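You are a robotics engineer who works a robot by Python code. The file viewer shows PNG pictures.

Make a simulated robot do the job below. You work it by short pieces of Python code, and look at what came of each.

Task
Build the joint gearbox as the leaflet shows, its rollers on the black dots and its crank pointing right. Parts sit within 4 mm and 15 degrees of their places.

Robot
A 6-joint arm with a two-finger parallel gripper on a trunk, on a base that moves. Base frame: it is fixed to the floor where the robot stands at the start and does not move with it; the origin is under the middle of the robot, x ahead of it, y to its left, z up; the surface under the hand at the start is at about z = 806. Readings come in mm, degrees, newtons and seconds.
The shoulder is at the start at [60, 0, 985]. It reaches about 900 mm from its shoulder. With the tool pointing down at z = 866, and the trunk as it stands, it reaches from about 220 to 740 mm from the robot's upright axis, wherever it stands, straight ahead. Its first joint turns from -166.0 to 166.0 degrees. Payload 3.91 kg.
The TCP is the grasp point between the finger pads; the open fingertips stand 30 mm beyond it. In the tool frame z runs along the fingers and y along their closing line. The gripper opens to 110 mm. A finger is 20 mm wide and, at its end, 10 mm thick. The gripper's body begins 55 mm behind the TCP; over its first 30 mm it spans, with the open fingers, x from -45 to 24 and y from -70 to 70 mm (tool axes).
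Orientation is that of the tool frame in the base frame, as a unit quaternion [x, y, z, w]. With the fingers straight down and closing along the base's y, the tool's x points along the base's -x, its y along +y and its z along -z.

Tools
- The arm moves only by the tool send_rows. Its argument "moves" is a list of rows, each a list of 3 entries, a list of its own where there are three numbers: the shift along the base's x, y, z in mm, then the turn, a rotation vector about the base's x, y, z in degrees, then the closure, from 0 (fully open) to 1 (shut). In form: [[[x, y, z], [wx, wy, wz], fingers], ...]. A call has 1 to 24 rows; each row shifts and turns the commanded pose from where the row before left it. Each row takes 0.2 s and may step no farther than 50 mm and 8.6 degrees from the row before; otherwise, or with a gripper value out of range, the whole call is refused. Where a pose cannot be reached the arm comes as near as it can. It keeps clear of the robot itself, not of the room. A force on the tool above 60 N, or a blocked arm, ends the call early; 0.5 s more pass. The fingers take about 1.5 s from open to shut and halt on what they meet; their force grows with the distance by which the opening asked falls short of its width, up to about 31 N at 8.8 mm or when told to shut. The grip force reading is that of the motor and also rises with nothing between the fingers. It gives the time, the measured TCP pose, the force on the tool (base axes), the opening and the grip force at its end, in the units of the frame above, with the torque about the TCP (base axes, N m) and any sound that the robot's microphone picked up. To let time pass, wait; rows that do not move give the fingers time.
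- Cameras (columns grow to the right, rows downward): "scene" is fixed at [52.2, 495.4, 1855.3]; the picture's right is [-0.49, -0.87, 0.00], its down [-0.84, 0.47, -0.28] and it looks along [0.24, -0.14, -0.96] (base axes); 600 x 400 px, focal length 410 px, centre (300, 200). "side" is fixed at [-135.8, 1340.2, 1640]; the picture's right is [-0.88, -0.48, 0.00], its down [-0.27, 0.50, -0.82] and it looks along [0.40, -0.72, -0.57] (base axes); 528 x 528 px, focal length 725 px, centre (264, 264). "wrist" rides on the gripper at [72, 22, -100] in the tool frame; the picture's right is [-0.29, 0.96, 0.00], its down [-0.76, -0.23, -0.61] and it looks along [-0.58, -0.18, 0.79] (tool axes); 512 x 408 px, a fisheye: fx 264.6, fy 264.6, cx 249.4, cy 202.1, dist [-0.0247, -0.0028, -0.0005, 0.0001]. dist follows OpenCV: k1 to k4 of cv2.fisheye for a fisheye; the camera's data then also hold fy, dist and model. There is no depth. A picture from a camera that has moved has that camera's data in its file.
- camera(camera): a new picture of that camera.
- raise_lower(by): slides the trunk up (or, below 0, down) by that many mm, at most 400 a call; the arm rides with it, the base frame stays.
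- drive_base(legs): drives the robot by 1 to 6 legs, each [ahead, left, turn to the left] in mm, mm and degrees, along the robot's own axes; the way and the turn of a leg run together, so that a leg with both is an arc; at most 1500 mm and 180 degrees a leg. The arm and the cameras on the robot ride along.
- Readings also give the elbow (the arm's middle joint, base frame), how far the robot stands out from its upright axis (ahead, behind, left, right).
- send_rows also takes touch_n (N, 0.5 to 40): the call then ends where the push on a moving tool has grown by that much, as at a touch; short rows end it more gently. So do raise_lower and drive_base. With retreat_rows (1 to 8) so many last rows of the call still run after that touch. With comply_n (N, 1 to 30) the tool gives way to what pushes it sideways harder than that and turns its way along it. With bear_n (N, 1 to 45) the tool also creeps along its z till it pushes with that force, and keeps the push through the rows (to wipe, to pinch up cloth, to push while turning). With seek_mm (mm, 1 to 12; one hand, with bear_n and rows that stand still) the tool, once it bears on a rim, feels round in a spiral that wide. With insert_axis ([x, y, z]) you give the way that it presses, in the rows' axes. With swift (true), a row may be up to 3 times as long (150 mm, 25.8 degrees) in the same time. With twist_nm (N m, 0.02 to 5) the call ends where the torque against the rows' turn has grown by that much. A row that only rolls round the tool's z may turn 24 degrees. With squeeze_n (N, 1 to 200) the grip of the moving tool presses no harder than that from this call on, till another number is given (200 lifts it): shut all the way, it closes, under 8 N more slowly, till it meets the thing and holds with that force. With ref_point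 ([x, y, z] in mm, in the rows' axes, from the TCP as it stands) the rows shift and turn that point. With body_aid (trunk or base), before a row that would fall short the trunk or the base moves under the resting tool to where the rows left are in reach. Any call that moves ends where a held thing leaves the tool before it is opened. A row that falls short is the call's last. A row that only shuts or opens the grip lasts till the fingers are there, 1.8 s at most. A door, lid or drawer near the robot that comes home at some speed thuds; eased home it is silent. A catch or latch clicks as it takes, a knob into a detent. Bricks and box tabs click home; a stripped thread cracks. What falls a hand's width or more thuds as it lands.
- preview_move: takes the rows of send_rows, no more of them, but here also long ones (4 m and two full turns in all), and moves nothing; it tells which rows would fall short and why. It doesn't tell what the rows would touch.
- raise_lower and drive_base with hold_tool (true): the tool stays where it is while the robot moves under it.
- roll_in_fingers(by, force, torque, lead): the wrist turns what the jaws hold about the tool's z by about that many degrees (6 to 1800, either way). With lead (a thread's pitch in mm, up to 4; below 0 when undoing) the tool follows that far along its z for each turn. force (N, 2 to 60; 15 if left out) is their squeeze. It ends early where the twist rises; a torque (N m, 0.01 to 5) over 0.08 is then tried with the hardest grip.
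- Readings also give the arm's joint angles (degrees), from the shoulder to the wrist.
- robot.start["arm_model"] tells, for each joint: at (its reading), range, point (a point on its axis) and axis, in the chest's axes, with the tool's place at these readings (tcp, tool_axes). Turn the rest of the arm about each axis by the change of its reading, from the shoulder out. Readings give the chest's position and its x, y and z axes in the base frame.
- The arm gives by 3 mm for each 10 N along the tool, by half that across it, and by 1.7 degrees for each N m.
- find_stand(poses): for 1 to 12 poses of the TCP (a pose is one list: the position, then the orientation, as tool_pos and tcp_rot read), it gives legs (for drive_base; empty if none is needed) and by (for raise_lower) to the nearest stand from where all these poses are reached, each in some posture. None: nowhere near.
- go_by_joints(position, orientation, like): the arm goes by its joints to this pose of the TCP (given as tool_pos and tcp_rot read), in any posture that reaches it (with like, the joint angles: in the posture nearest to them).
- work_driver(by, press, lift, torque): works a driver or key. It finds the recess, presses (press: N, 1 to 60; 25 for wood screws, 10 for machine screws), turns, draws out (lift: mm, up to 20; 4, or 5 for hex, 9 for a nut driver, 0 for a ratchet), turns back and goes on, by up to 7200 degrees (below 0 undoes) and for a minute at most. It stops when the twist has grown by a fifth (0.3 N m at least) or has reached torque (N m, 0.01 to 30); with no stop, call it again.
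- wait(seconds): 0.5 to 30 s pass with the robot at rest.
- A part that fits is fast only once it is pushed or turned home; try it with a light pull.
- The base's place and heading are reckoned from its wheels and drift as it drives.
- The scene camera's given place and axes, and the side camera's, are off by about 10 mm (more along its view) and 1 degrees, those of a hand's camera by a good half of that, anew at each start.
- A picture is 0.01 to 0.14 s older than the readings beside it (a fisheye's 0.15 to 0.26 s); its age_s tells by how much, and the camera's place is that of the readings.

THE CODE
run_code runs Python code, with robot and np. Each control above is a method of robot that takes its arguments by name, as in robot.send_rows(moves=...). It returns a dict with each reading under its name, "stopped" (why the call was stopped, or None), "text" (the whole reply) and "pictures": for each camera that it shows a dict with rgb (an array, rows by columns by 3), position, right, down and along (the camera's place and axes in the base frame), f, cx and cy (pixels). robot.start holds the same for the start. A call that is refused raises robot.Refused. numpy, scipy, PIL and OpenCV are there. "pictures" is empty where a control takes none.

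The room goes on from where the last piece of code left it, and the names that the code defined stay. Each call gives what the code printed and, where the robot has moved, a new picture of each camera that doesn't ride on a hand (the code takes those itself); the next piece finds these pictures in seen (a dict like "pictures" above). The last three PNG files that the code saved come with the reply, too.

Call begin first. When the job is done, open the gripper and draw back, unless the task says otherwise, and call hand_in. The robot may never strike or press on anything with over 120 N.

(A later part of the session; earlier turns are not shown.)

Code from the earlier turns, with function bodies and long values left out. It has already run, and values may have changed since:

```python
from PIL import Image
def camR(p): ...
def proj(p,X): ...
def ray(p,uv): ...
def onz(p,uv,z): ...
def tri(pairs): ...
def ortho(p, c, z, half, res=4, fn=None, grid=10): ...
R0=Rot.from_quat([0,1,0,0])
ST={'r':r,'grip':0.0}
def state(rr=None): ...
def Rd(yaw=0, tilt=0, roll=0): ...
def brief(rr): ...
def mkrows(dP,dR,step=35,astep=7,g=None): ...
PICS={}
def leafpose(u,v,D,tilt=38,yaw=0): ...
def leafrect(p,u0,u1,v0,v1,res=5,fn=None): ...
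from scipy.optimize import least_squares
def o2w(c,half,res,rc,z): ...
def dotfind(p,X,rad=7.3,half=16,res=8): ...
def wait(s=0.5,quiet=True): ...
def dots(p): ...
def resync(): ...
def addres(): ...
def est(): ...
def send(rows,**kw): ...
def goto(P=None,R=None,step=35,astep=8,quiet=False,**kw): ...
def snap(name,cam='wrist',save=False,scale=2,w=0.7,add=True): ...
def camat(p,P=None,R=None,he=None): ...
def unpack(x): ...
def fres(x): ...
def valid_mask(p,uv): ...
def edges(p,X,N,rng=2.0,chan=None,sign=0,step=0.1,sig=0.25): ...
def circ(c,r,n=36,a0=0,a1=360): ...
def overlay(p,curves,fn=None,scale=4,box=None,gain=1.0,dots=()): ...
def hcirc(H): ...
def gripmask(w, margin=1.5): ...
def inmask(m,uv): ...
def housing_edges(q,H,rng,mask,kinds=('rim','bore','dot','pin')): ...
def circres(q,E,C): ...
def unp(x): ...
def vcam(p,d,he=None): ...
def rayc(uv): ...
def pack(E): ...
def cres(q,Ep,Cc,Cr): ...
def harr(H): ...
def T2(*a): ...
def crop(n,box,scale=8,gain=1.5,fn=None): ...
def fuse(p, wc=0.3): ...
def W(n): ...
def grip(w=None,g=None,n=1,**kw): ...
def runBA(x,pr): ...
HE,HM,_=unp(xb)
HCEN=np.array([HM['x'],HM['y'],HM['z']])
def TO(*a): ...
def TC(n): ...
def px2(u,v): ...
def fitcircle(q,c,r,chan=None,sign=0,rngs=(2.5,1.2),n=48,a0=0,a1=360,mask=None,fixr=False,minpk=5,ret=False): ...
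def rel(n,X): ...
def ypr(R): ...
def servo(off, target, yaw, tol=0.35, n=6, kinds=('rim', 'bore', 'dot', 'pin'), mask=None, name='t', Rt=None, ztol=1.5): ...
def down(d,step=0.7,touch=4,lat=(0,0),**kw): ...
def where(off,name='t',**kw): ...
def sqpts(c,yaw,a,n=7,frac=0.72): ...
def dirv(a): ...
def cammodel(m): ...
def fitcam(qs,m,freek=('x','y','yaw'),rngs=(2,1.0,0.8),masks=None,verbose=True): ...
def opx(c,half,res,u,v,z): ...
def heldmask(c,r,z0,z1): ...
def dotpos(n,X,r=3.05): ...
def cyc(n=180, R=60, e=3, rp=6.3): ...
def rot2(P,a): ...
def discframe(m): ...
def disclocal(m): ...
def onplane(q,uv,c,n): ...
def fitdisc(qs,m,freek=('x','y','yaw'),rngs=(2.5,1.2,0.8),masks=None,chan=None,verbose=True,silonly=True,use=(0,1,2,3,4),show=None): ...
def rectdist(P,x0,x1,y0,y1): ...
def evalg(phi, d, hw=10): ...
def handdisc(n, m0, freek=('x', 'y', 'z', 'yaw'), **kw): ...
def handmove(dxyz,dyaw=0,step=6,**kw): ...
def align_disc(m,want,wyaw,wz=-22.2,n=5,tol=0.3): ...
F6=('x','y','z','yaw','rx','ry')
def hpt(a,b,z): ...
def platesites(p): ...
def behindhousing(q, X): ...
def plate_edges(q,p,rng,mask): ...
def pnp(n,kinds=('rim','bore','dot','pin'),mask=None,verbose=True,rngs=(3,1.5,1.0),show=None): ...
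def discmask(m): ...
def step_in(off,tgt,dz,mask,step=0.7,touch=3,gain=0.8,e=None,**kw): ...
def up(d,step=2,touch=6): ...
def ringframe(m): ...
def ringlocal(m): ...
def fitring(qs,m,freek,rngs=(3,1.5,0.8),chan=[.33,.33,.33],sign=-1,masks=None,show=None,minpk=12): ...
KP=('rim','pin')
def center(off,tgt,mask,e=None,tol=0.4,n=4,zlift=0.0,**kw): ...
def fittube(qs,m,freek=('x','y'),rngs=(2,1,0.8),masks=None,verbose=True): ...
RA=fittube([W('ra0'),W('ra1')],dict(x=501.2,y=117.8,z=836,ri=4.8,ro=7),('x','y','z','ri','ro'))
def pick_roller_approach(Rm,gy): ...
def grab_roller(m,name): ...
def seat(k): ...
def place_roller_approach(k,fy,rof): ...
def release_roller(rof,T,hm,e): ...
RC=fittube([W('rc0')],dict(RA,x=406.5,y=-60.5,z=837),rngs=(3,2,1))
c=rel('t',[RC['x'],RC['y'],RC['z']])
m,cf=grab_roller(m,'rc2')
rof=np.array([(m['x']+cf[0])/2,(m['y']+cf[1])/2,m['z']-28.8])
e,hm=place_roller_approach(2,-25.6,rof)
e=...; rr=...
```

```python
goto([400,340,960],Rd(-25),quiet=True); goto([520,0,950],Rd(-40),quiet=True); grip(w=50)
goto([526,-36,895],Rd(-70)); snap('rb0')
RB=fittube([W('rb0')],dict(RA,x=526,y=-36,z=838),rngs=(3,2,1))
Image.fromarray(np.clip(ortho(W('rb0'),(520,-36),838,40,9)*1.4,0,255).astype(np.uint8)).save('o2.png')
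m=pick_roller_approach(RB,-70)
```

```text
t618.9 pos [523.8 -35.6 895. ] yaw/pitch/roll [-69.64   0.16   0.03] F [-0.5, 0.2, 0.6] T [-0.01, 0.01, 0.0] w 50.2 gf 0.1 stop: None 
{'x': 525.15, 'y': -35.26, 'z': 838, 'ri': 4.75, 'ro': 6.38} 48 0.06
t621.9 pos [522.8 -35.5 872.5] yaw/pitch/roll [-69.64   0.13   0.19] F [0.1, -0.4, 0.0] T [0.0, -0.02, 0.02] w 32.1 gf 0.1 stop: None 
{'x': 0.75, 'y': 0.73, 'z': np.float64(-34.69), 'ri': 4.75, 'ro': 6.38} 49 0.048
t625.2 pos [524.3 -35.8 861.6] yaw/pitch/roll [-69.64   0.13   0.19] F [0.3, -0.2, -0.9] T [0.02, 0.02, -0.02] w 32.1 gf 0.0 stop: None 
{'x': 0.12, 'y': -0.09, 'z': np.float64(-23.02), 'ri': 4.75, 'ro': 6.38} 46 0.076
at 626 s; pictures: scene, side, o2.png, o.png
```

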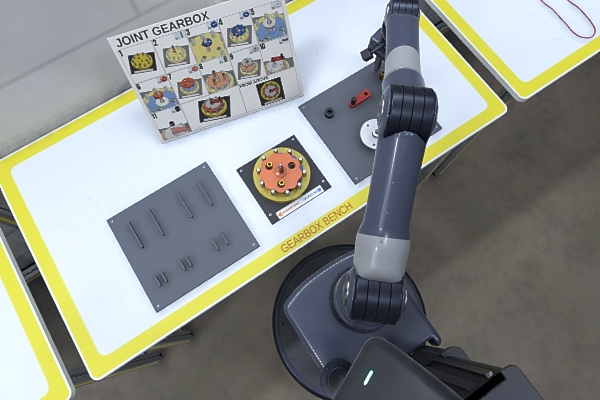

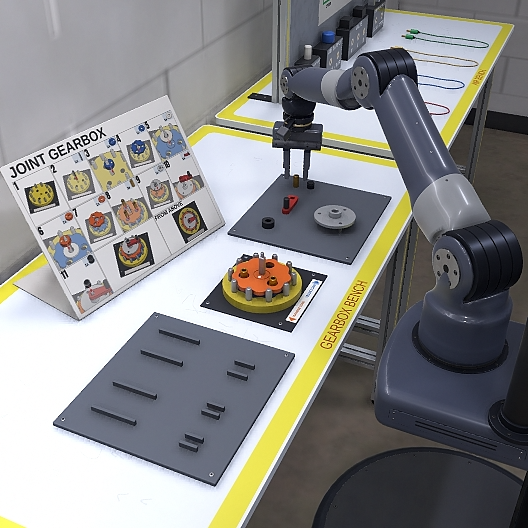

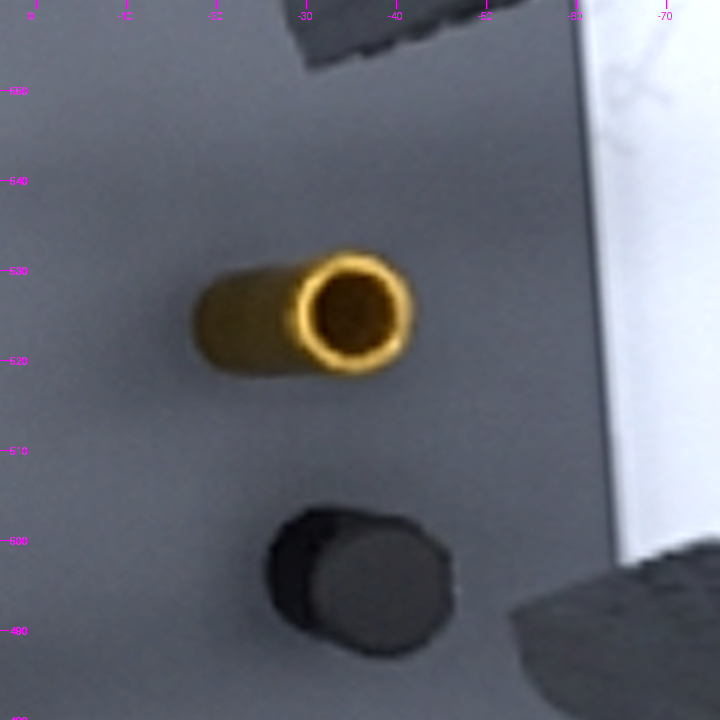

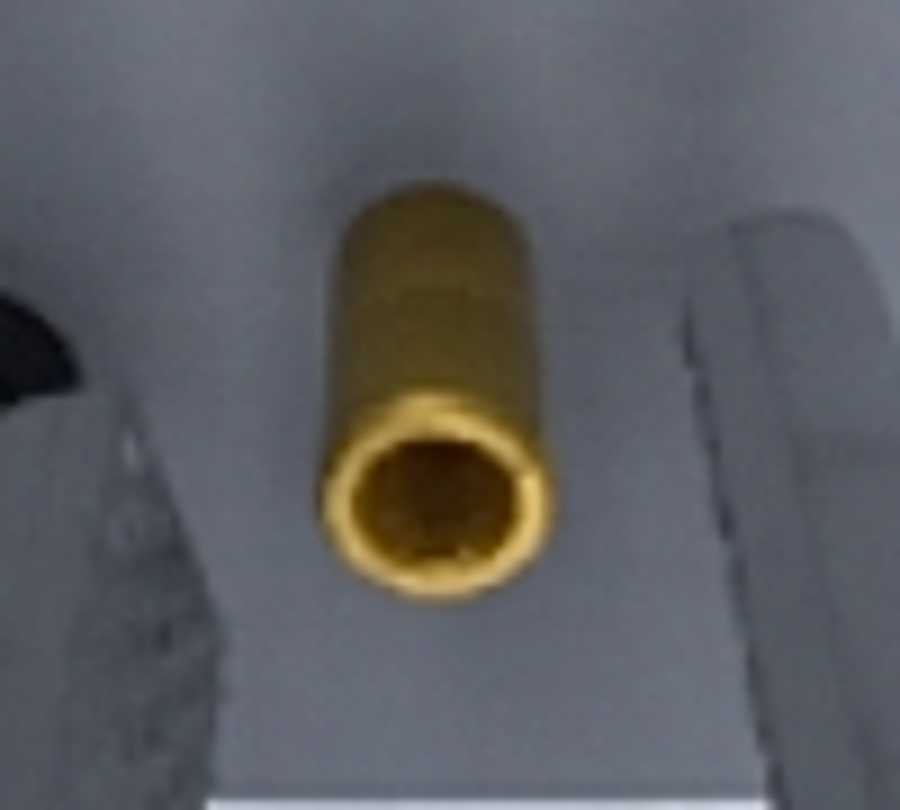

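```python
m['z']+=0.4
m,cf=grab_roller(m,'rb2')
rof=np.array([m['x'],(m['y']+cf[1])/2,m['z']-30]); print(rof)
e,hm=place_roller_approach(0,94.4,rof)
rr,e=step_in(rof,seat(0),e[2]-11,hm,e=e,step=0.6,touch=2.5,kinds=KP)
crop('t',(195,105,315,215),8,gain=1.2,fn='o2.png');
```

```text
t627.9 pos [523.8 -35.3 861.7] yaw/pitch/roll [-69.64   0.13   0.19] F [-0.5, -0.4, 0.1] T [0.02, 0.01, 0.02] w 13.7 gf 4.5 stop: None 
t628.4 pos [524.7 -35.8 861.8] yaw/pitch/roll [-69.64   0.07   0.09] F [1.1, 0.5, -0.5] T [0.0, 0.02, 0.02] w 12.9 gf 18.2 stop: None 
{'x': 0.28, 'y': 0.02, 'z': np.float64(-22.62), 'ri': 4.75, 'ro': 6.38} 25 0.09
t630.7 pos [524.2 -37.  906. ] yaw/pitch/roll [-69.64   0.13   0.19] F [0.3, 0.1, 0.4] T [-0.01, 0.03, -0.01] w 12.8 gf 18.0 stop: None 
{'x': 0.27, 'y': 0.01, 'z': np.float64(-22.62), 'ri': 4.75, 'ro': 6.38} 16 0.06
foot [  0.43   0.04 -51.92] 6.689551957931746 30 tcp z at grip 861.1184564000051
[  0.27   0.03 -52.62]
  point vs housing centre [  2.46 -33.61  87.06] ypr [94.51 -0.19 -0.19] meanF [0.15, 0.54, -0.23] T [-0.02, 0.0, -0.01] w 12.8
t641.7 pos [404.9 323.2 901.6] yaw/pitch/roll [94.62 -0.16 -0.17] F [0.4, 0.7, -0.2] T [-0.01, -0.02, -0.01] w 12.8 gf 18.2 stop: None 
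 servo err [-0.55 -0.27 -5.86] rot [-0.19  0.16 -0.11]
 servo err [-0.63  0.52  0.64] rot [-0.22  0.16 -0.11]
 servo err [ 0.8  -0.29 -0.05] rot [-0.18  0.17 -0.13]
 servo err [ 0.33 -0.13 -0.75] rot [-0.22  0.17 -0.12]
t651.2 pos [404.9 321.5 883.5] yaw/pitch/roll [94.62 -0.16 -0.17] F [0.7, -0.1, -0.5] T [0.0, 0.03, 0.02] w 12.8 gf 18.3 stop: None 
  point vs housing centre [  2.75 -34.45  10.56] ypr [94.53 -0.15 -0.2 ] meanF [-0.06, 0.15, -0.28] T [-0.03, 0.02, 0.0] w 12.8
  err to seat [ 0.33 -0.67 10.56]
at 652 s; pictures: scene, side, o.png, o2.png
```

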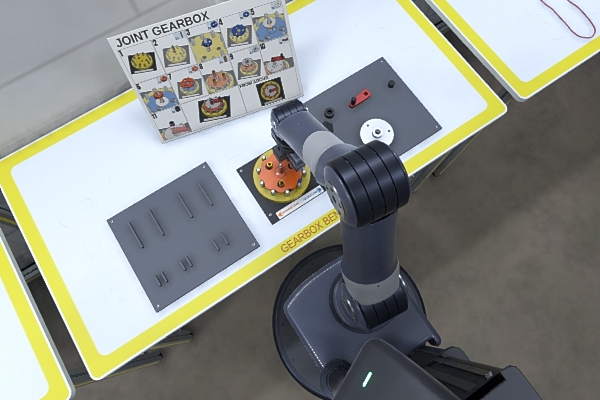

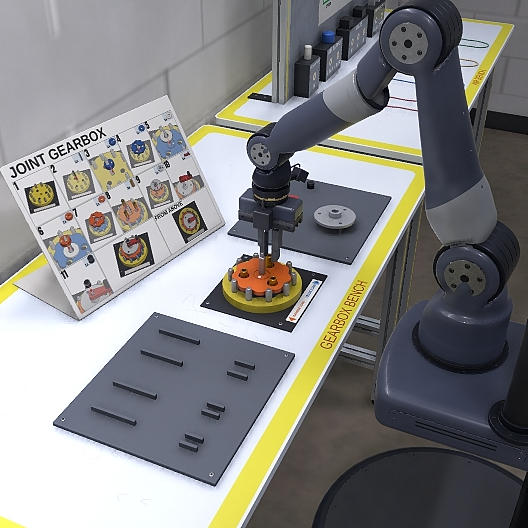

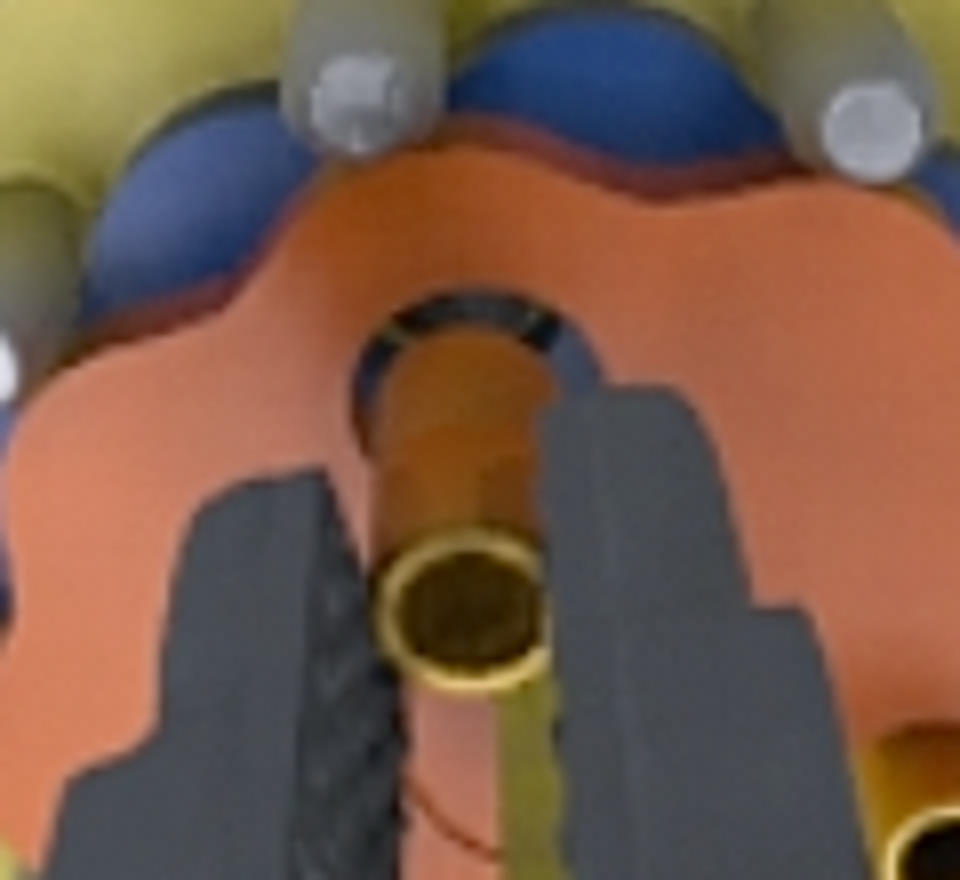

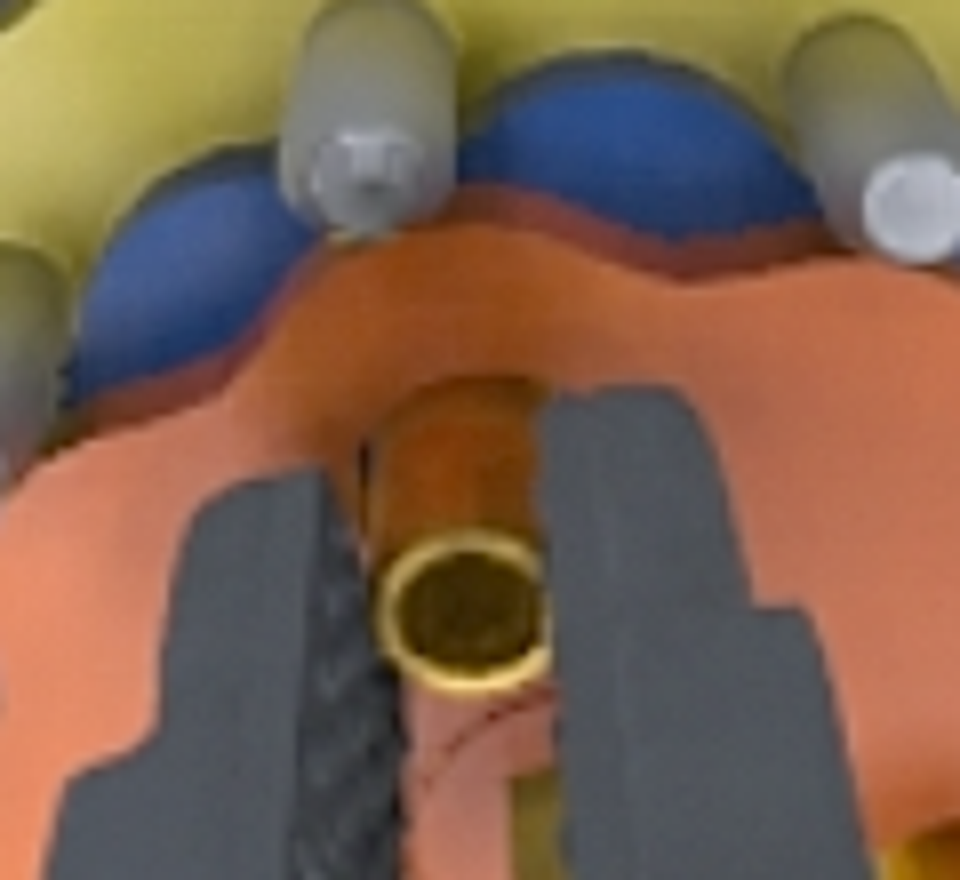

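```python
rr,e=step_in(rof,seat(0),6.5,hm,e=e,step=0.5,touch=2.5,kinds=KP,gain=0.6)
if not rr['stopped']: rr,e=step_in(rof,seat(0),e[2]+2.2,hm,e=e,step=0.5,touch=2.5,kinds=KP,gain=0.6)
if e[2]<1.8:
    m2=fittube([TC('t')],dict(m,z=m['z']-e[2])); rof=np.array([m2['x'],m2['y'],m2['z']-30]); e=where(rof,mask=hm,kinds=KP)+HCEN-seat(0); print(rof,e)
    release_roller(rof,seat(0),hm,e); PICS['k0']=PICS['t']
```

```text
t655.0 pos [402.5 323.  878.1] yaw/pitch/roll [94.62 -0.16 -0.17] F [-0.4, 0.9, -0.7] T [0.01, -0.03, 0.02] w 12.8 gf 18.7 stop: None 
  point vs housing centre [  2.22 -33.16   4.36] ypr [94.52 -0.18 -0.19] meanF [0.21, -0.27, -0.32] T [0.01, 0.03, -0.03] w 12.8
  err to seat [-0.19  0.62  4.36]
t658.7 pos [404.3 323.4 872.8] yaw/pitch/roll [94.62  0.01 -0.16] F [0.0, -1.1, 1.7] T [0.02, 0.02, 0.01] w 12.8 gf 18.8 stop: stopped in row 13: the force on the tool changed by as much as was asked; the commanded pose now lies on the row's line, as far along as the tool got 
  point vs housing centre [  2.34 -33.14  -0.33] ypr [94.57 -0.2  -0.24] meanF [-0.12, 0.32, 1.24] T [-0.02, -0.07, -0.01] w 12.8
  err to seat [-0.08  0.64 -0.33]
{'x': 0.05, 'y': 0.11, 'z': np.float64(-22.29), 'ri': 4.75, 'ro': 6.38} 26 0.073
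  point vs housing centre [  2.09 -33.42   0.02] ypr [94.57 -0.21 -0.22] meanF [0.46, 0.26, 1.22] T [-0.01, -0.04, -0.01] w 12.8
[  0.05   0.11 -52.29] [-0.33  0.36  0.02]
  point vs housing centre [  3.1  -34.12   1.12] ypr [94.55 -0.17 -0.21] meanF [0.32, 0.2, -0.61] T [0.0, 0.03, -0.01] w 12.8
   err [ 0.69 -0.34  1.12]
  point vs housing centre [  2.17 -34.69  -0.02] ypr [94.54 -0.19 -0.2 ] meanF [-0.4, -0.45, -0.21] T [0.02, -0.02, 0.0] w 12.8
   err [-0.25 -0.91 -0.02]
  point vs housing centre [  2.74 -33.72   0.61] ypr [94.54 -0.15 -0.22] meanF [-0.16, -0.09, -0.21] T [0.03, 0.01, 0.03] w 12.8
   err [0.32 0.06 0.61]
t665.1 pos [403.8 322.9 873.6] yaw/pitch/roll [94.62 -0.16 -0.17] F [0.2, -0.4, 0.4] T [-0.01, 0.02, 0.0] w 22.0 gf 0.0 stop: None 
t667.0 pos [404.6 322.2 886.7] yaw/pitch/roll [94.62 -0.16 -0.17] F [0.2, 0.2, 0.1] T [0.01, 0.01, 0.01] w 22.0 gf 0.0 stop: None 
t pnp [404.24 324.55 932.68] [94.53 -0.12 -0.16] d [ 0.74  0.82 -0.12  0.03  0.   -0.05] n 195 66 med 0.14 sd [0.14 0.13 0.13]
{'x': 404.64, 'y': 323.85, 'z': np.float64(849.62), 'ri': 4.75, 'ro': 6.38} 49 0.098
roller vs seat 0.16814442905257465 0.7500709749696739
at 670 s; pictures: scene, side, o2.png
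```

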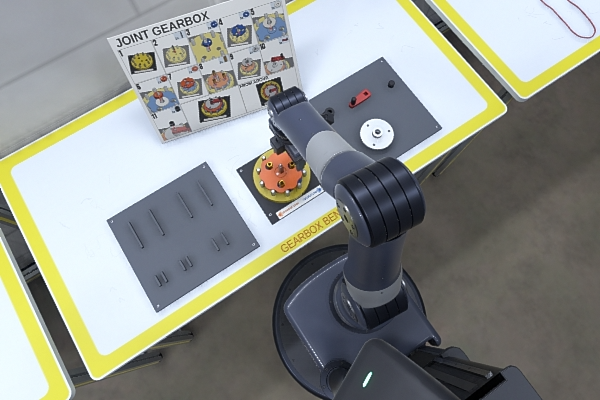

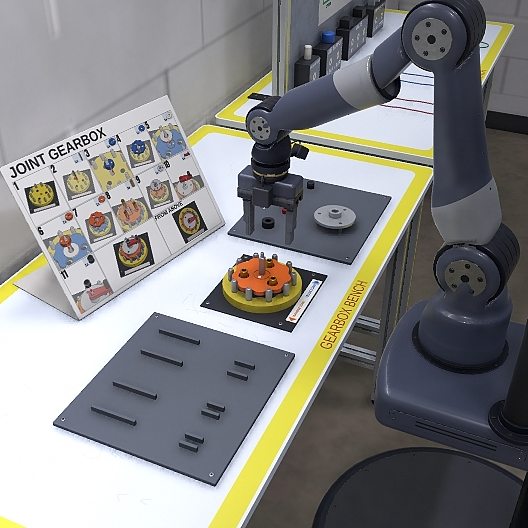

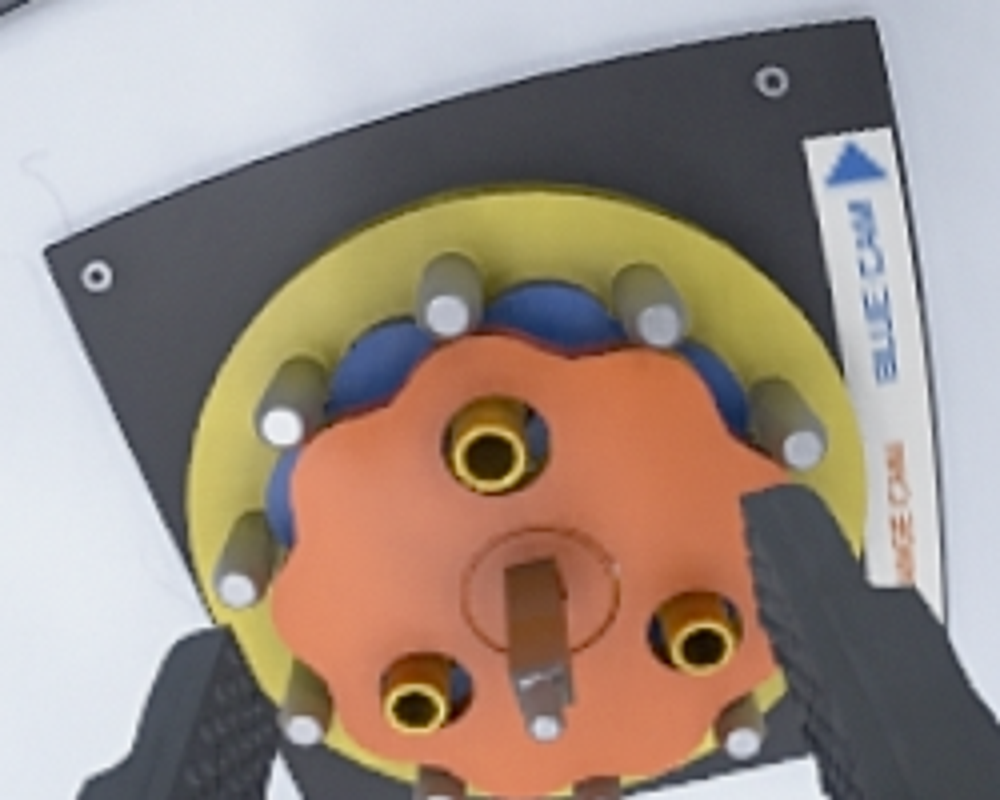

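```python
grip(w=110)
for i,yw in enumerate((94,4,-86)):
    goto([402,357,928],Rd(yw),quiet=True); snap('u%d'%i); pnp('u%d'%i,kinds=KP,verbose=False)
def rollers(ns):
    out=[]
    for k in range(3):
        mm=fittube([W(n) for n in ns],dict(RA,x=seat(k)[0],y=seat(k)[1],z=HCEN[2]+30),('x','y','z','ri'),verbose=False)
        ideal=HCEN+34*dirv(HM['ph']+120*k); out.append([mm['x'],mm['y'],mm['z']]); print(k,'vs dot',np.array(out[-1])-ideal,round(mm['ri'],2))
    return np.array(out)
RP=rollers(['u0','u1','u2'])
goto([400,250,950],Rd(-60),quiet=True); goto([377,77,905],Rd(-80)); snap('f0')
goto([377,77,905],Rd(5)); snap('f1')
Image.fromarray(np.hstack([ortho(W(n),(377,77),831,56,8) for n in('f0','f1')])).save('o.png')
```

```text
0 vs dot [-0.1   0.64 29.87] 4.69
1 vs dot [ 0.81 -0.23 29.73] 4.69
2 vs dot [-0.86  0.72 29.69] 4.69
t682.0 pos [378.8  77.9 906. ] yaw/pitch/roll [-79.7   -0.06  -0.25] F [-0.1, -0.9, -0.3] T [0.02, 0.01, -0.01] w 109.7 gf 0.1 stop: None 
t685.4 pos [377.4  77.1 903.6] yaw/pitch/roll [ 5.27  0.01 -0.11] F [-0.2, 0.2, 0.5] T [0.01, 0.0, 0.0] w 109.7 gf 0.0 stop: None
at 686 s; pictures: scene, side, o.png
```

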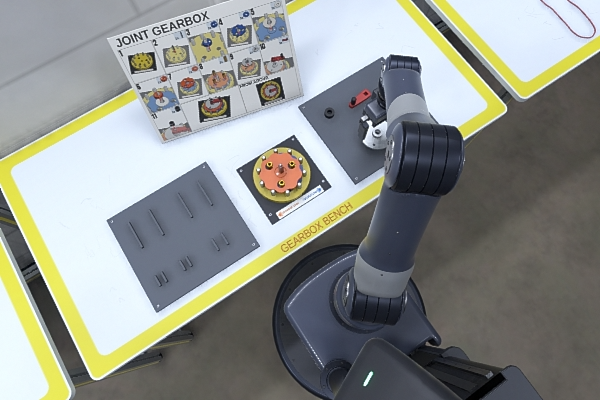

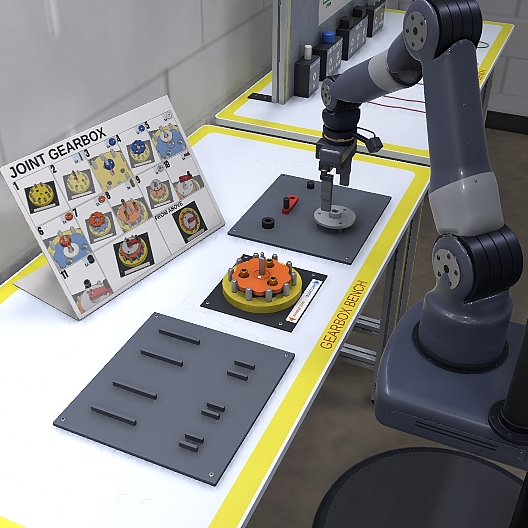

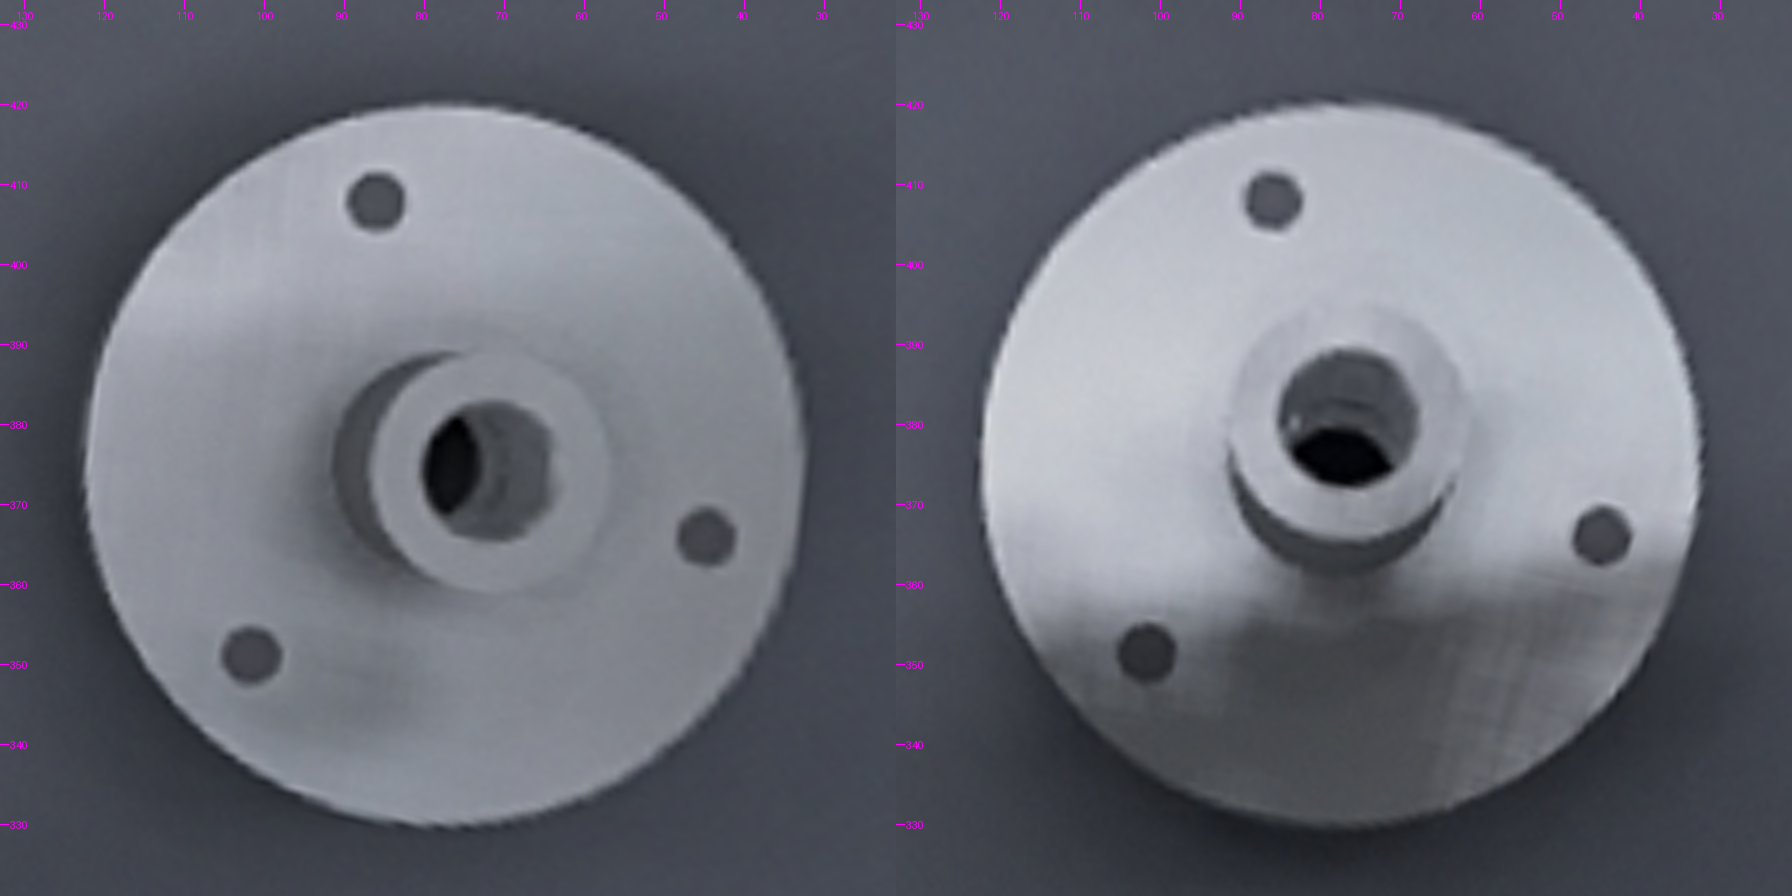

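```python
goto([330,77,935],Rd(-40),quiet=True); grip(w=30)
R=Rd(-85,35); C=np.array([280,185,905.]); P=C-(R*R0.inv()).apply([-73.2,19.8,93.1]); print(P)
goto(P+[0,0,50],R); goto(P,R,step=12,touch_n=5); snap('f2',save=True)
uv=proj(W('f2'),np.array([351,101.5,816.])).astype(int); print(uv)
crop('f2',(uv[0]-45,uv[1]-35,uv[0]+45,uv[1]+35),12,gain=1.6,fn='o.png');
```

```text
[270.16  70.34 870.72]
t692.7 pos [269.9  70.  921.1] yaw/pitch/roll [-85.09 -35.09  -0.19] F [-0.2, -0.7, -0.4] T [0.0, 0.01, 0.01] w 30.1 gf 0.1 stop: None 
t695.0 pos [270.3  70.3 868.6] yaw/pitch/roll [-85.03 -35.09  -0.38] F [-1.5, -0.7, -0.6] T [-0.02, 0.0, 0.03] w 30.1 gf 0.0 stop: None 
[388  53]
at 696 s; pictures: scene, side, f2.png, o.png
```

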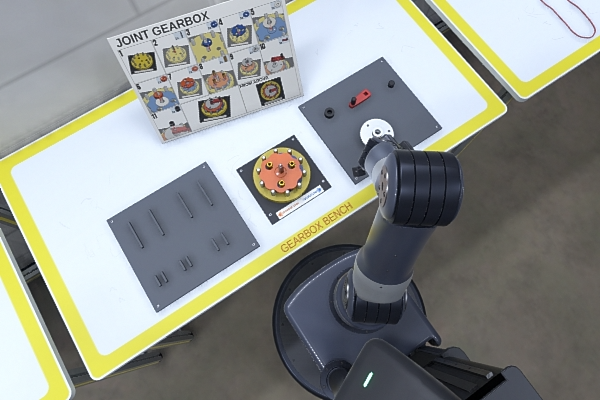

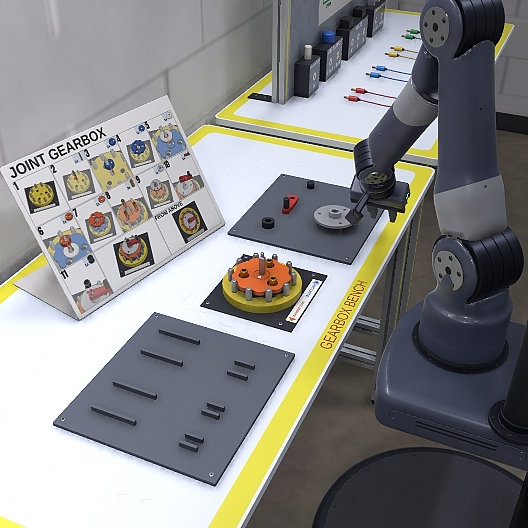

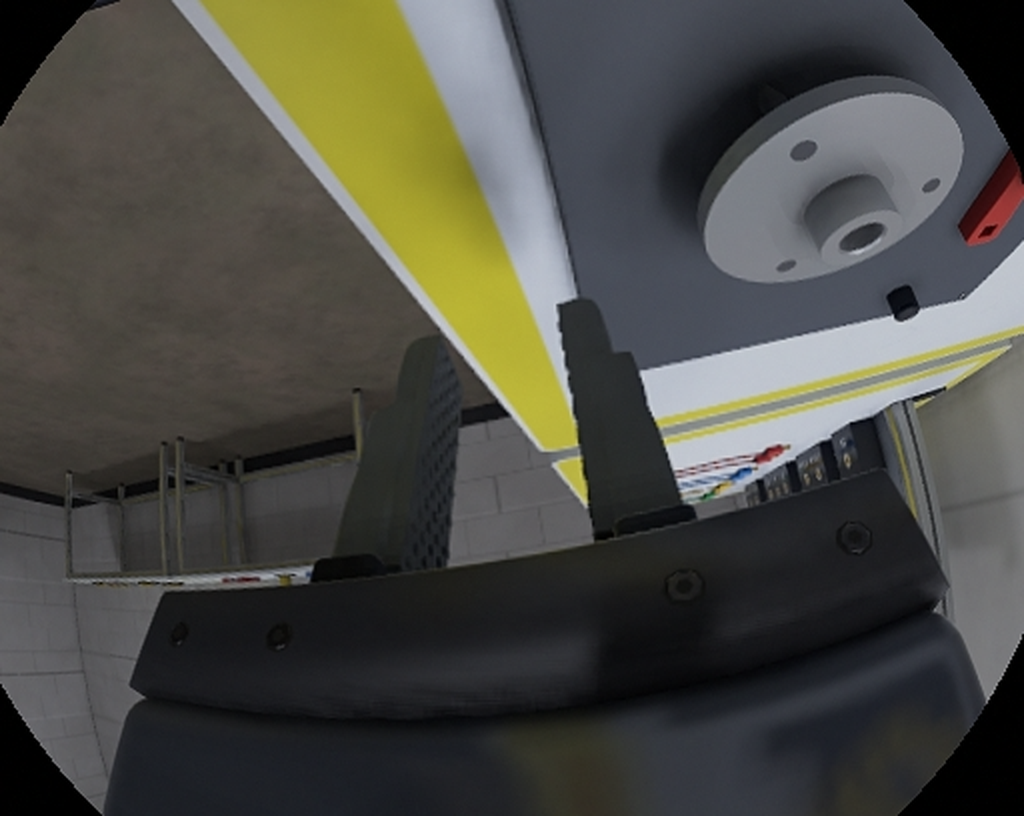

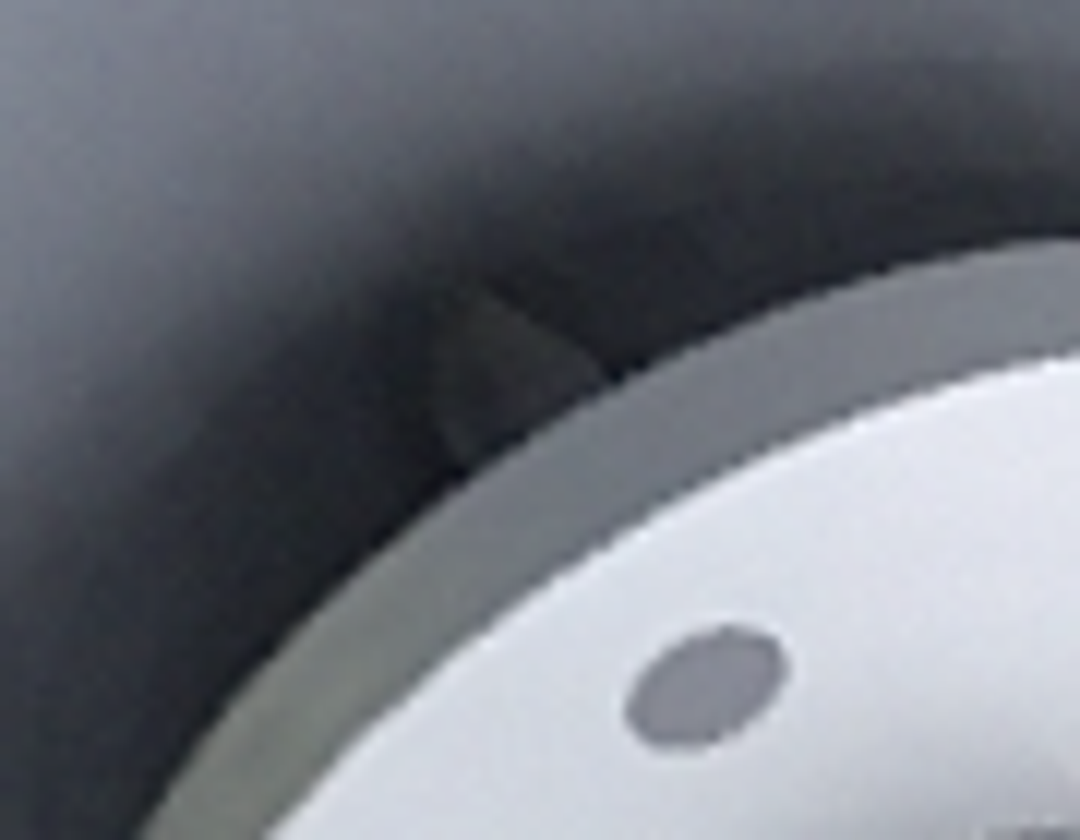

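```python
def fllocal(m):
    X,N=circ((0,0,0),m['ro'],72); Xs=[X];Ns=[N];K=[np.zeros(72)]
    for k in range(3):
        X,N=circ(dirv(120*k)*34,m['rd'],16); Xs.append(X);Ns.append(-N);K.append(np.ones(16))
    return np.vstack(Xs),np.vstack(Ns),np.concatenate(K)
def fitfl(qs,m,freek=('x','y','z','yaw'),rngs=(2.5,1.2,0.8),show=None,rim=True):
    m=dict(m)
    for rng in rngs:
        E=[]
        for q in qs:
            c,M=discframe(m); L,Nl,K=fllocal(m); X=c+L@M.T; N=Nl@M.T
            uv,pk,ok,so=edges(q,X,N,rng,[.33,.33,.33],-1); ok&=(pk>8)&~inmask(gripmask(q['w']),uv)&((K==1)|((((q['position']-X)*N).sum(1)<0)&rim)); E.append((uv[ok],ok))
        def f(y):
            mm=dict(m); mm.update(zip(freek,y)); c,M=discframe(mm); L,Nl,K=fllocal(mm); X=c+L@M.T; N=Nl@M.T
            return np.concatenate([((onplane(q,uv,c,M[:,2])-X[ok])*N[ok]).sum(1) for q,(uv,ok) in zip(qs,E)])
        s=least_squares(f,[m.get(k,0) for k in freek],loss='cauchy',f_scale=0.2*rng); m.update(zip(freek,map(float,s.x)))
    print({k:round(v,2) for k,v in m.items()},len(s.fun),round(np.median(np.abs(s.fun)),3))
    if show:
        c,M=discframe(m); overlay(qs[0],[c+fllocal(m)[0]@M.T],show,5,gain=1.1,dots=E[0][0])
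    return m
FL=dict(x=375,y=77.4,z=831,yaw=14.3,ro=45,rd=3.75)
for n in('f0','f1'): FL=fitfl([W(n)],FL,('x','y','z','yaw','ro','rd'))
print('hub top',TO('f0',opx((377,77),56,8,488,470,831),'f1',opx((377,77),56,8,1349-896,417,831)))
goto(est()[0]+[0,0,60],quiet=True); goto([340,77,930],Rd(-30),quiet=True); grip(w=46)
gy=FL['yaw']; goto([FL['x'],FL['y'],900],Rd(gy),quiet=True); goto([FL['x'],FL['y'],880],Rd(gy),step=8); snap('f3')
c=rel('f3',[FL['x'],FL['y'],FL['z']]); mf=fitfl([TC('f3')],dict(FL,x=c[0],y=c[1],z=c[2],yaw=0))
d=(est()[1]*R0.inv()).apply([mf['x'],mf['y'],0])
rr=down(-31.3-mf['z'],step=1.2,touch=3,lat=d[:2]); snap('f4',save=True); mf=fitfl([TC('f4')],dict(mf,x=0,y=0,z=-31.3),show='o.png')
```

```text
{'x': 374.81, 'y': 77.3, 'z': 830.76, 'yaw': 14.53, 'ro': 44.98, 'rd': 3.68} 98 0.08
{'x': 375.29, 'y': 77.39, 'z': 830.36, 'yaw': 14.42, 'ro': 45.0, 'rd': 3.69} 99 0.077
hub top (array([375.17,  77.53, 842.76]), [0.37329706510600036, 0.3775287586789858])
t702.2 pos [375.6  77.2 878.8] yaw/pitch/roll [14.59 -0.03  0.23] F [-0.6, 0.2, -0.5] T [0.01, -0.02, -0.01] w 46.2 gf 0.1 stop: None 
{'x': -0.95, 'y': -0.93, 'z': -49.41, 'yaw': 0.01, 'ro': 45.0, 'rd': 3.69} 80 0.074
t706.6 pos [375.4  75.7 863. ] yaw/pitch/roll [14.48 -0.13  0.1 ] F [-0.4, -0.2, 1.5] T [0.03, -0.01, 0.01] w 46.2 gf 0.0 stop: None 
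{'x': -0.25, 'y': 1.04, 'z': -32.02, 'yaw': -0.0, 'ro': 45.0, 'rd': 3.69} 78 0.069
at 707 s; pictures: scene, side, f4.png, o.png
```

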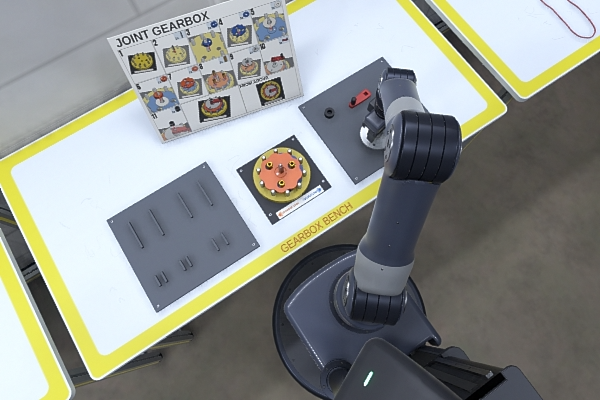

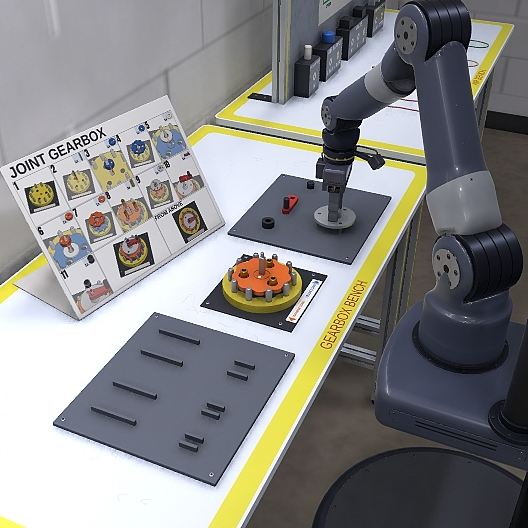

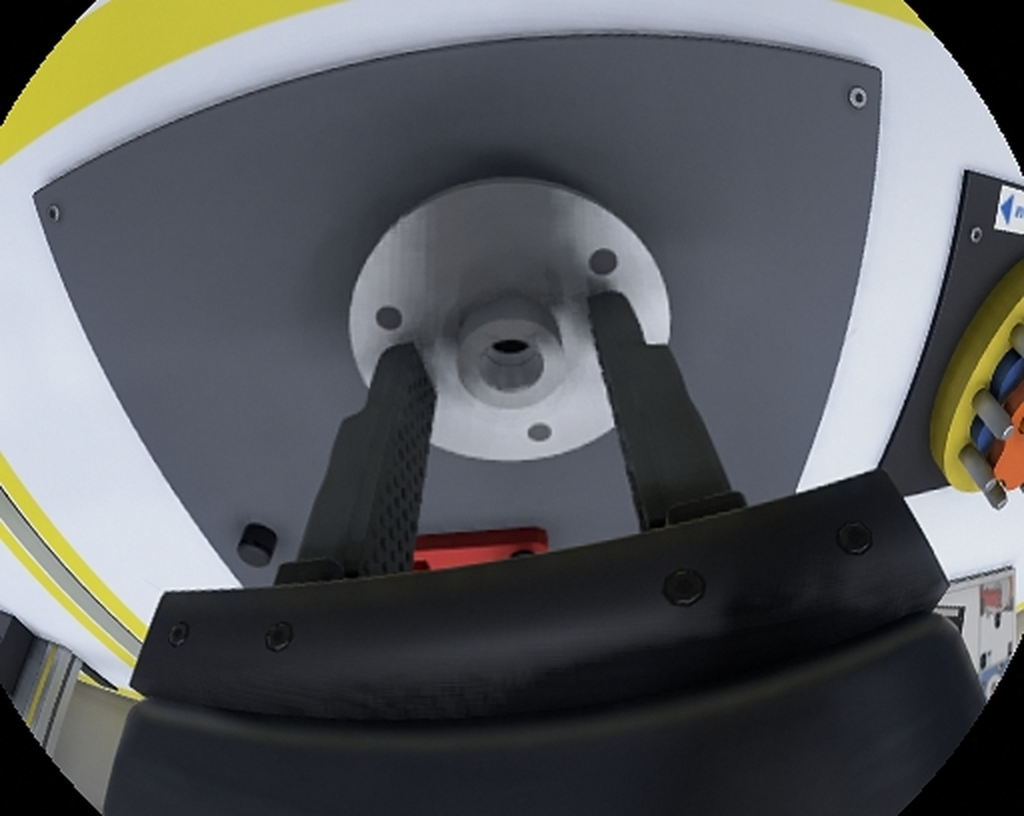

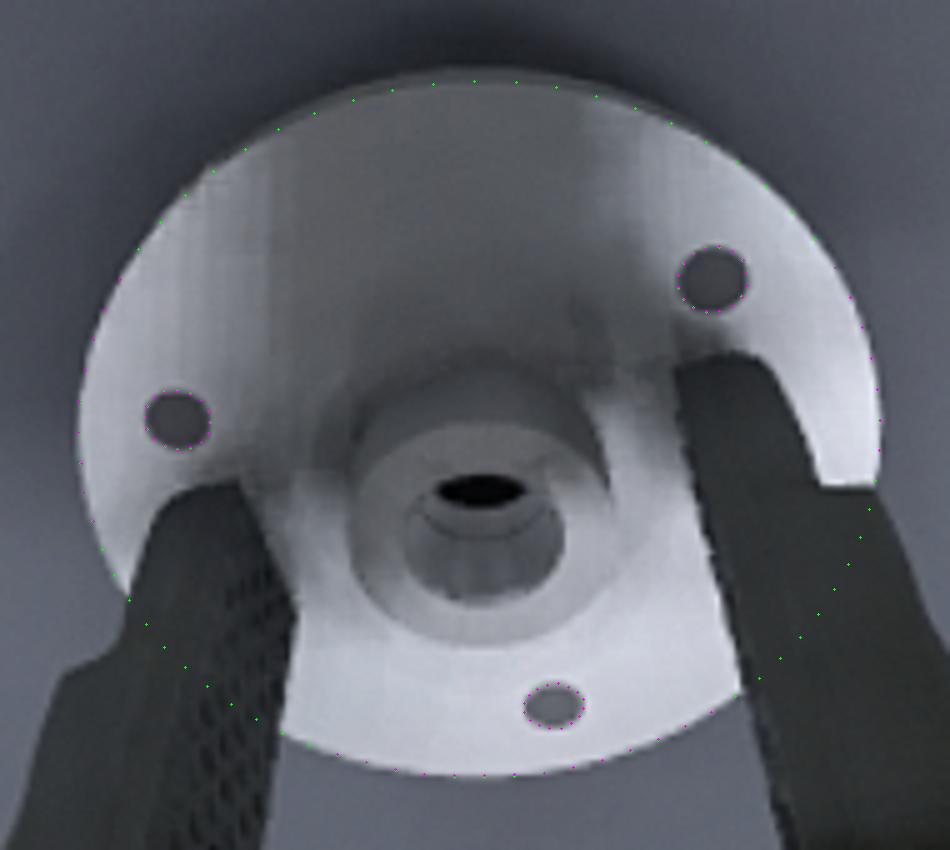

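```python
handmove([0,0.8,0])
brief(grip(g=1.0,squeeze_n=6)); brief(grip(g=1.0,squeeze_n=200,n=2))
goto(est()[0]+[0,0,8],step=2); snap('f5'); mf=fitfl([TC('f5')],dict(mf,y=0),F6); print(ST['r']['mean force'])
goto(est()[0]+[0,0,100],step=20); snap('f6'); mf2=fitfl([TC('f6')],mf,F6,show='o.png')
```

```text
t710.0 pos [375.1  78.2 861.4] yaw/pitch/roll [14.59 -0.01  0.11] F [-0.4, -0.4, 0.4] T [0.01, 0.01, -0.03] w 27.2 gf 5.6 stop: None 
t710.7 pos [374.6  78.6 861.6] yaw/pitch/roll [14.59 -0.11 -0.01] F [-0.6, -0.3, -0.8] T [0.04, -0.01, 0.01] w 26.6 gf 30.2 stop: None 
t712.0 pos [374.6  78.4 869.9] yaw/pitch/roll [14.59 -0.11 -0.01] F [-0.4, 0.0, -0.6] T [-0.03, -0.04, -0.02] w 26.6 gf 30.3 stop: None 
{'x': -0.19, 'y': 0.09, 'z': -31.55, 'yaw': -0.09, 'ro': 45.0, 'rd': 3.69, 'rx': -0.03, 'ry': -0.0} 77 0.039
[0.06, -0.28, -0.99]
t714.7 pos [375.2  78.1 970.4] yaw/pitch/roll [14.59 -0.11 -0.01] F [0.1, 0.5, -1.6] T [0.01, 0.02, 0.01] w 26.6 gf 30.1 stop: None 
{'x': -0.19, 'y': 0.08, 'z': -31.54, 'yaw': -0.09, 'ro': 45.0, 'rd': 3.69, 'rx': -0.01, 'ry': 0.03} 77 0.051
at 715 s; pictures: scene, side, o.png
```

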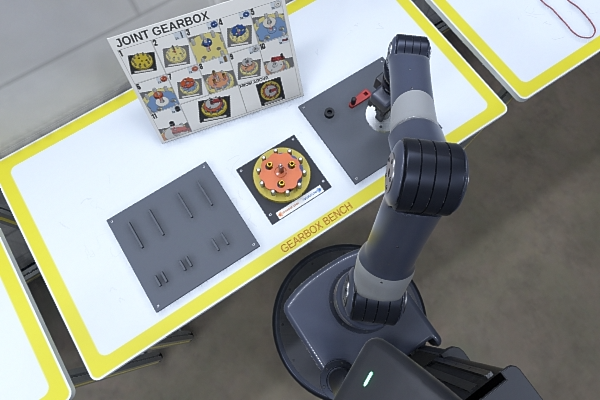

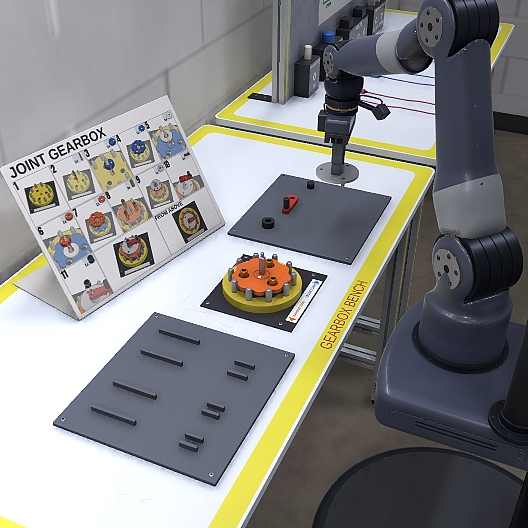

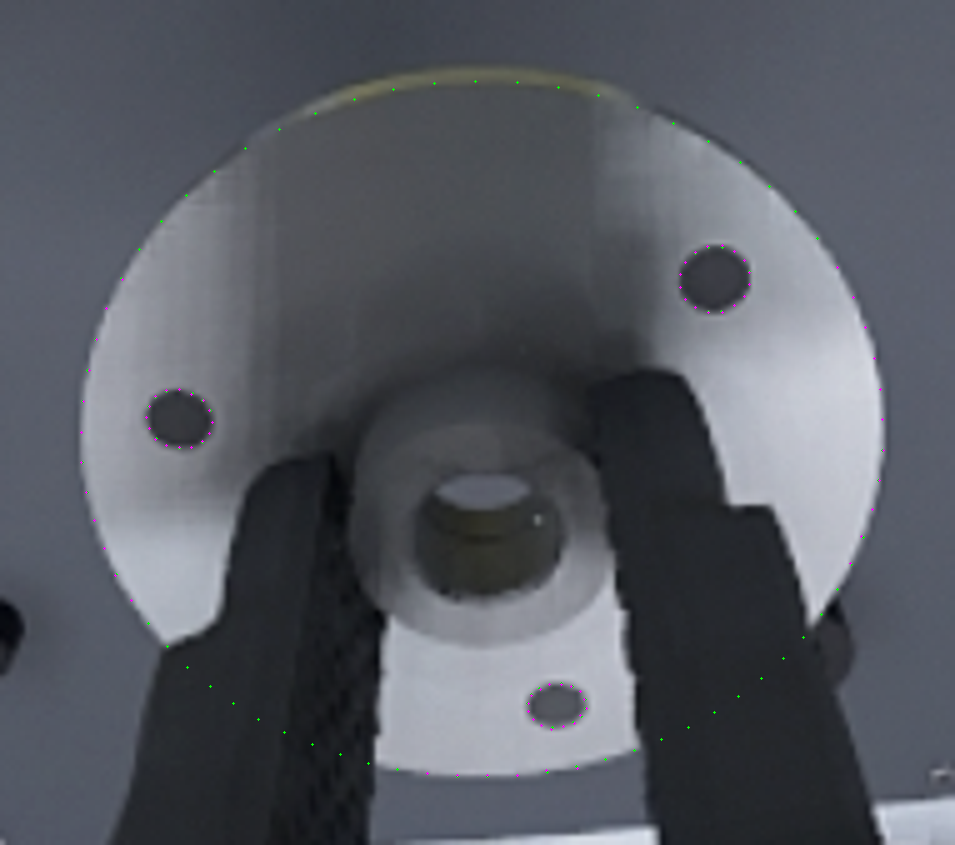

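```python
fof=np.array([-0.19,0.08,-31.55]); hm=heldmask((0,0),45.5,-31,-38); fy=34.15; FT=HCEN+[0,0.2,0]
goto([402,357,972],Rd(fy),step=25); e=where(fof,mask=hm,kinds=KP)+HCEN-FT
rr=down(e[2]-84,step=5,touch=3,lat=-e[:2])
P,R,e=servo(fof,FT+[0,0,77],fy,mask=hm,tol=0.8,kinds=KP,n=4); e=-e; e[2]+=77
rr,e=step_in(fof,FT,e[2]-66,hm,e=e,step=1,touch=3,kinds=KP)
if not rr['stopped']:
    e=center(fof,FT,hm,e,kinds=KP,tol=0.6,n=2)
    rr,e=step_in(fof,FT,e[2]-56,hm,e=e,step=0.7,touch=3,kinds=KP)
pnp('t',mask=hm,kinds=KP,show='o.png');
```

```text
t718.9 pos [401.9 356.7 973.7] yaw/pitch/roll [34.08 -0.15 -0.29] F [-0.5, 1.4, -1.0] T [-0.01, -0.02, -0.02] w 26.6 gf 29.6 stop: None 
  point vs housing centre [  0.61  -0.03 121.4 ] ypr [34.08 -0.19 -0.18] meanF [0.0, 0.15, -1.29] T [0.01, 0.01, -0.01] w 26.6
t721.7 pos [402.5 357.2 934.8] yaw/pitch/roll [34.08 -0.15 -0.29] F [0.3, -0.1, -1.0] T [-0.02, 0.0, 0.01] w 26.6 gf 30.2 stop: None 
 servo err [ 0.58  0.04 -6.26] rot [0.08 0.29 0.06]
 servo err [-0.48  0.37  0.24] rot [0.07 0.29 0.06]
t726.0 pos [402.7 358.1 918. ] yaw/pitch/roll [34.08 -0.15 -0.29] F [-0.2, -0.1, -1.0] T [0.01, -0.01, 0.0] w 26.6 gf 30.4 stop: None 
  point vs housing centre [ 0.51  0.59 66.67] ypr [34.08 -0.21 -0.24] meanF [0.2, 0.2, -1.45] T [0.04, 0.03, -0.02] w 26.6
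  err to seat [ 0.51  0.39 66.67]
  point vs housing centre [-0.4   0.42 65.97] ypr [34.08 -0.21 -0.21] meanF [0.11, -0.17, -1.01] T [0.0, -0.04, -0.02] w 26.6
t731.3 pos [400.6 356.9 907.2] yaw/pitch/roll [34.08 -0.15 -0.29] F [-0.3, -0.2, -1.2] T [-0.06, -0.02, 0.01] w 26.6 gf 29.9 stop: None 
  point vs housing centre [-0.14 -0.54 55.67] ypr [34.1  -0.17 -0.19] meanF [-0.05, -0.22, -1.24] T [-0.01, 0.0, -0.03] w 26.6
  err to seat [-0.14 -0.74 55.67]
t pnp [401.98 356.41 907.54] [34.1  -0.17 -0.19] d [ 0.7  -0.42 -0.3   0.02 -0.07  0.02] n 239 102 med 0.09 sd [0.1  0.11 0.08]
at 732 s; pictures: scene, side, o.png
```

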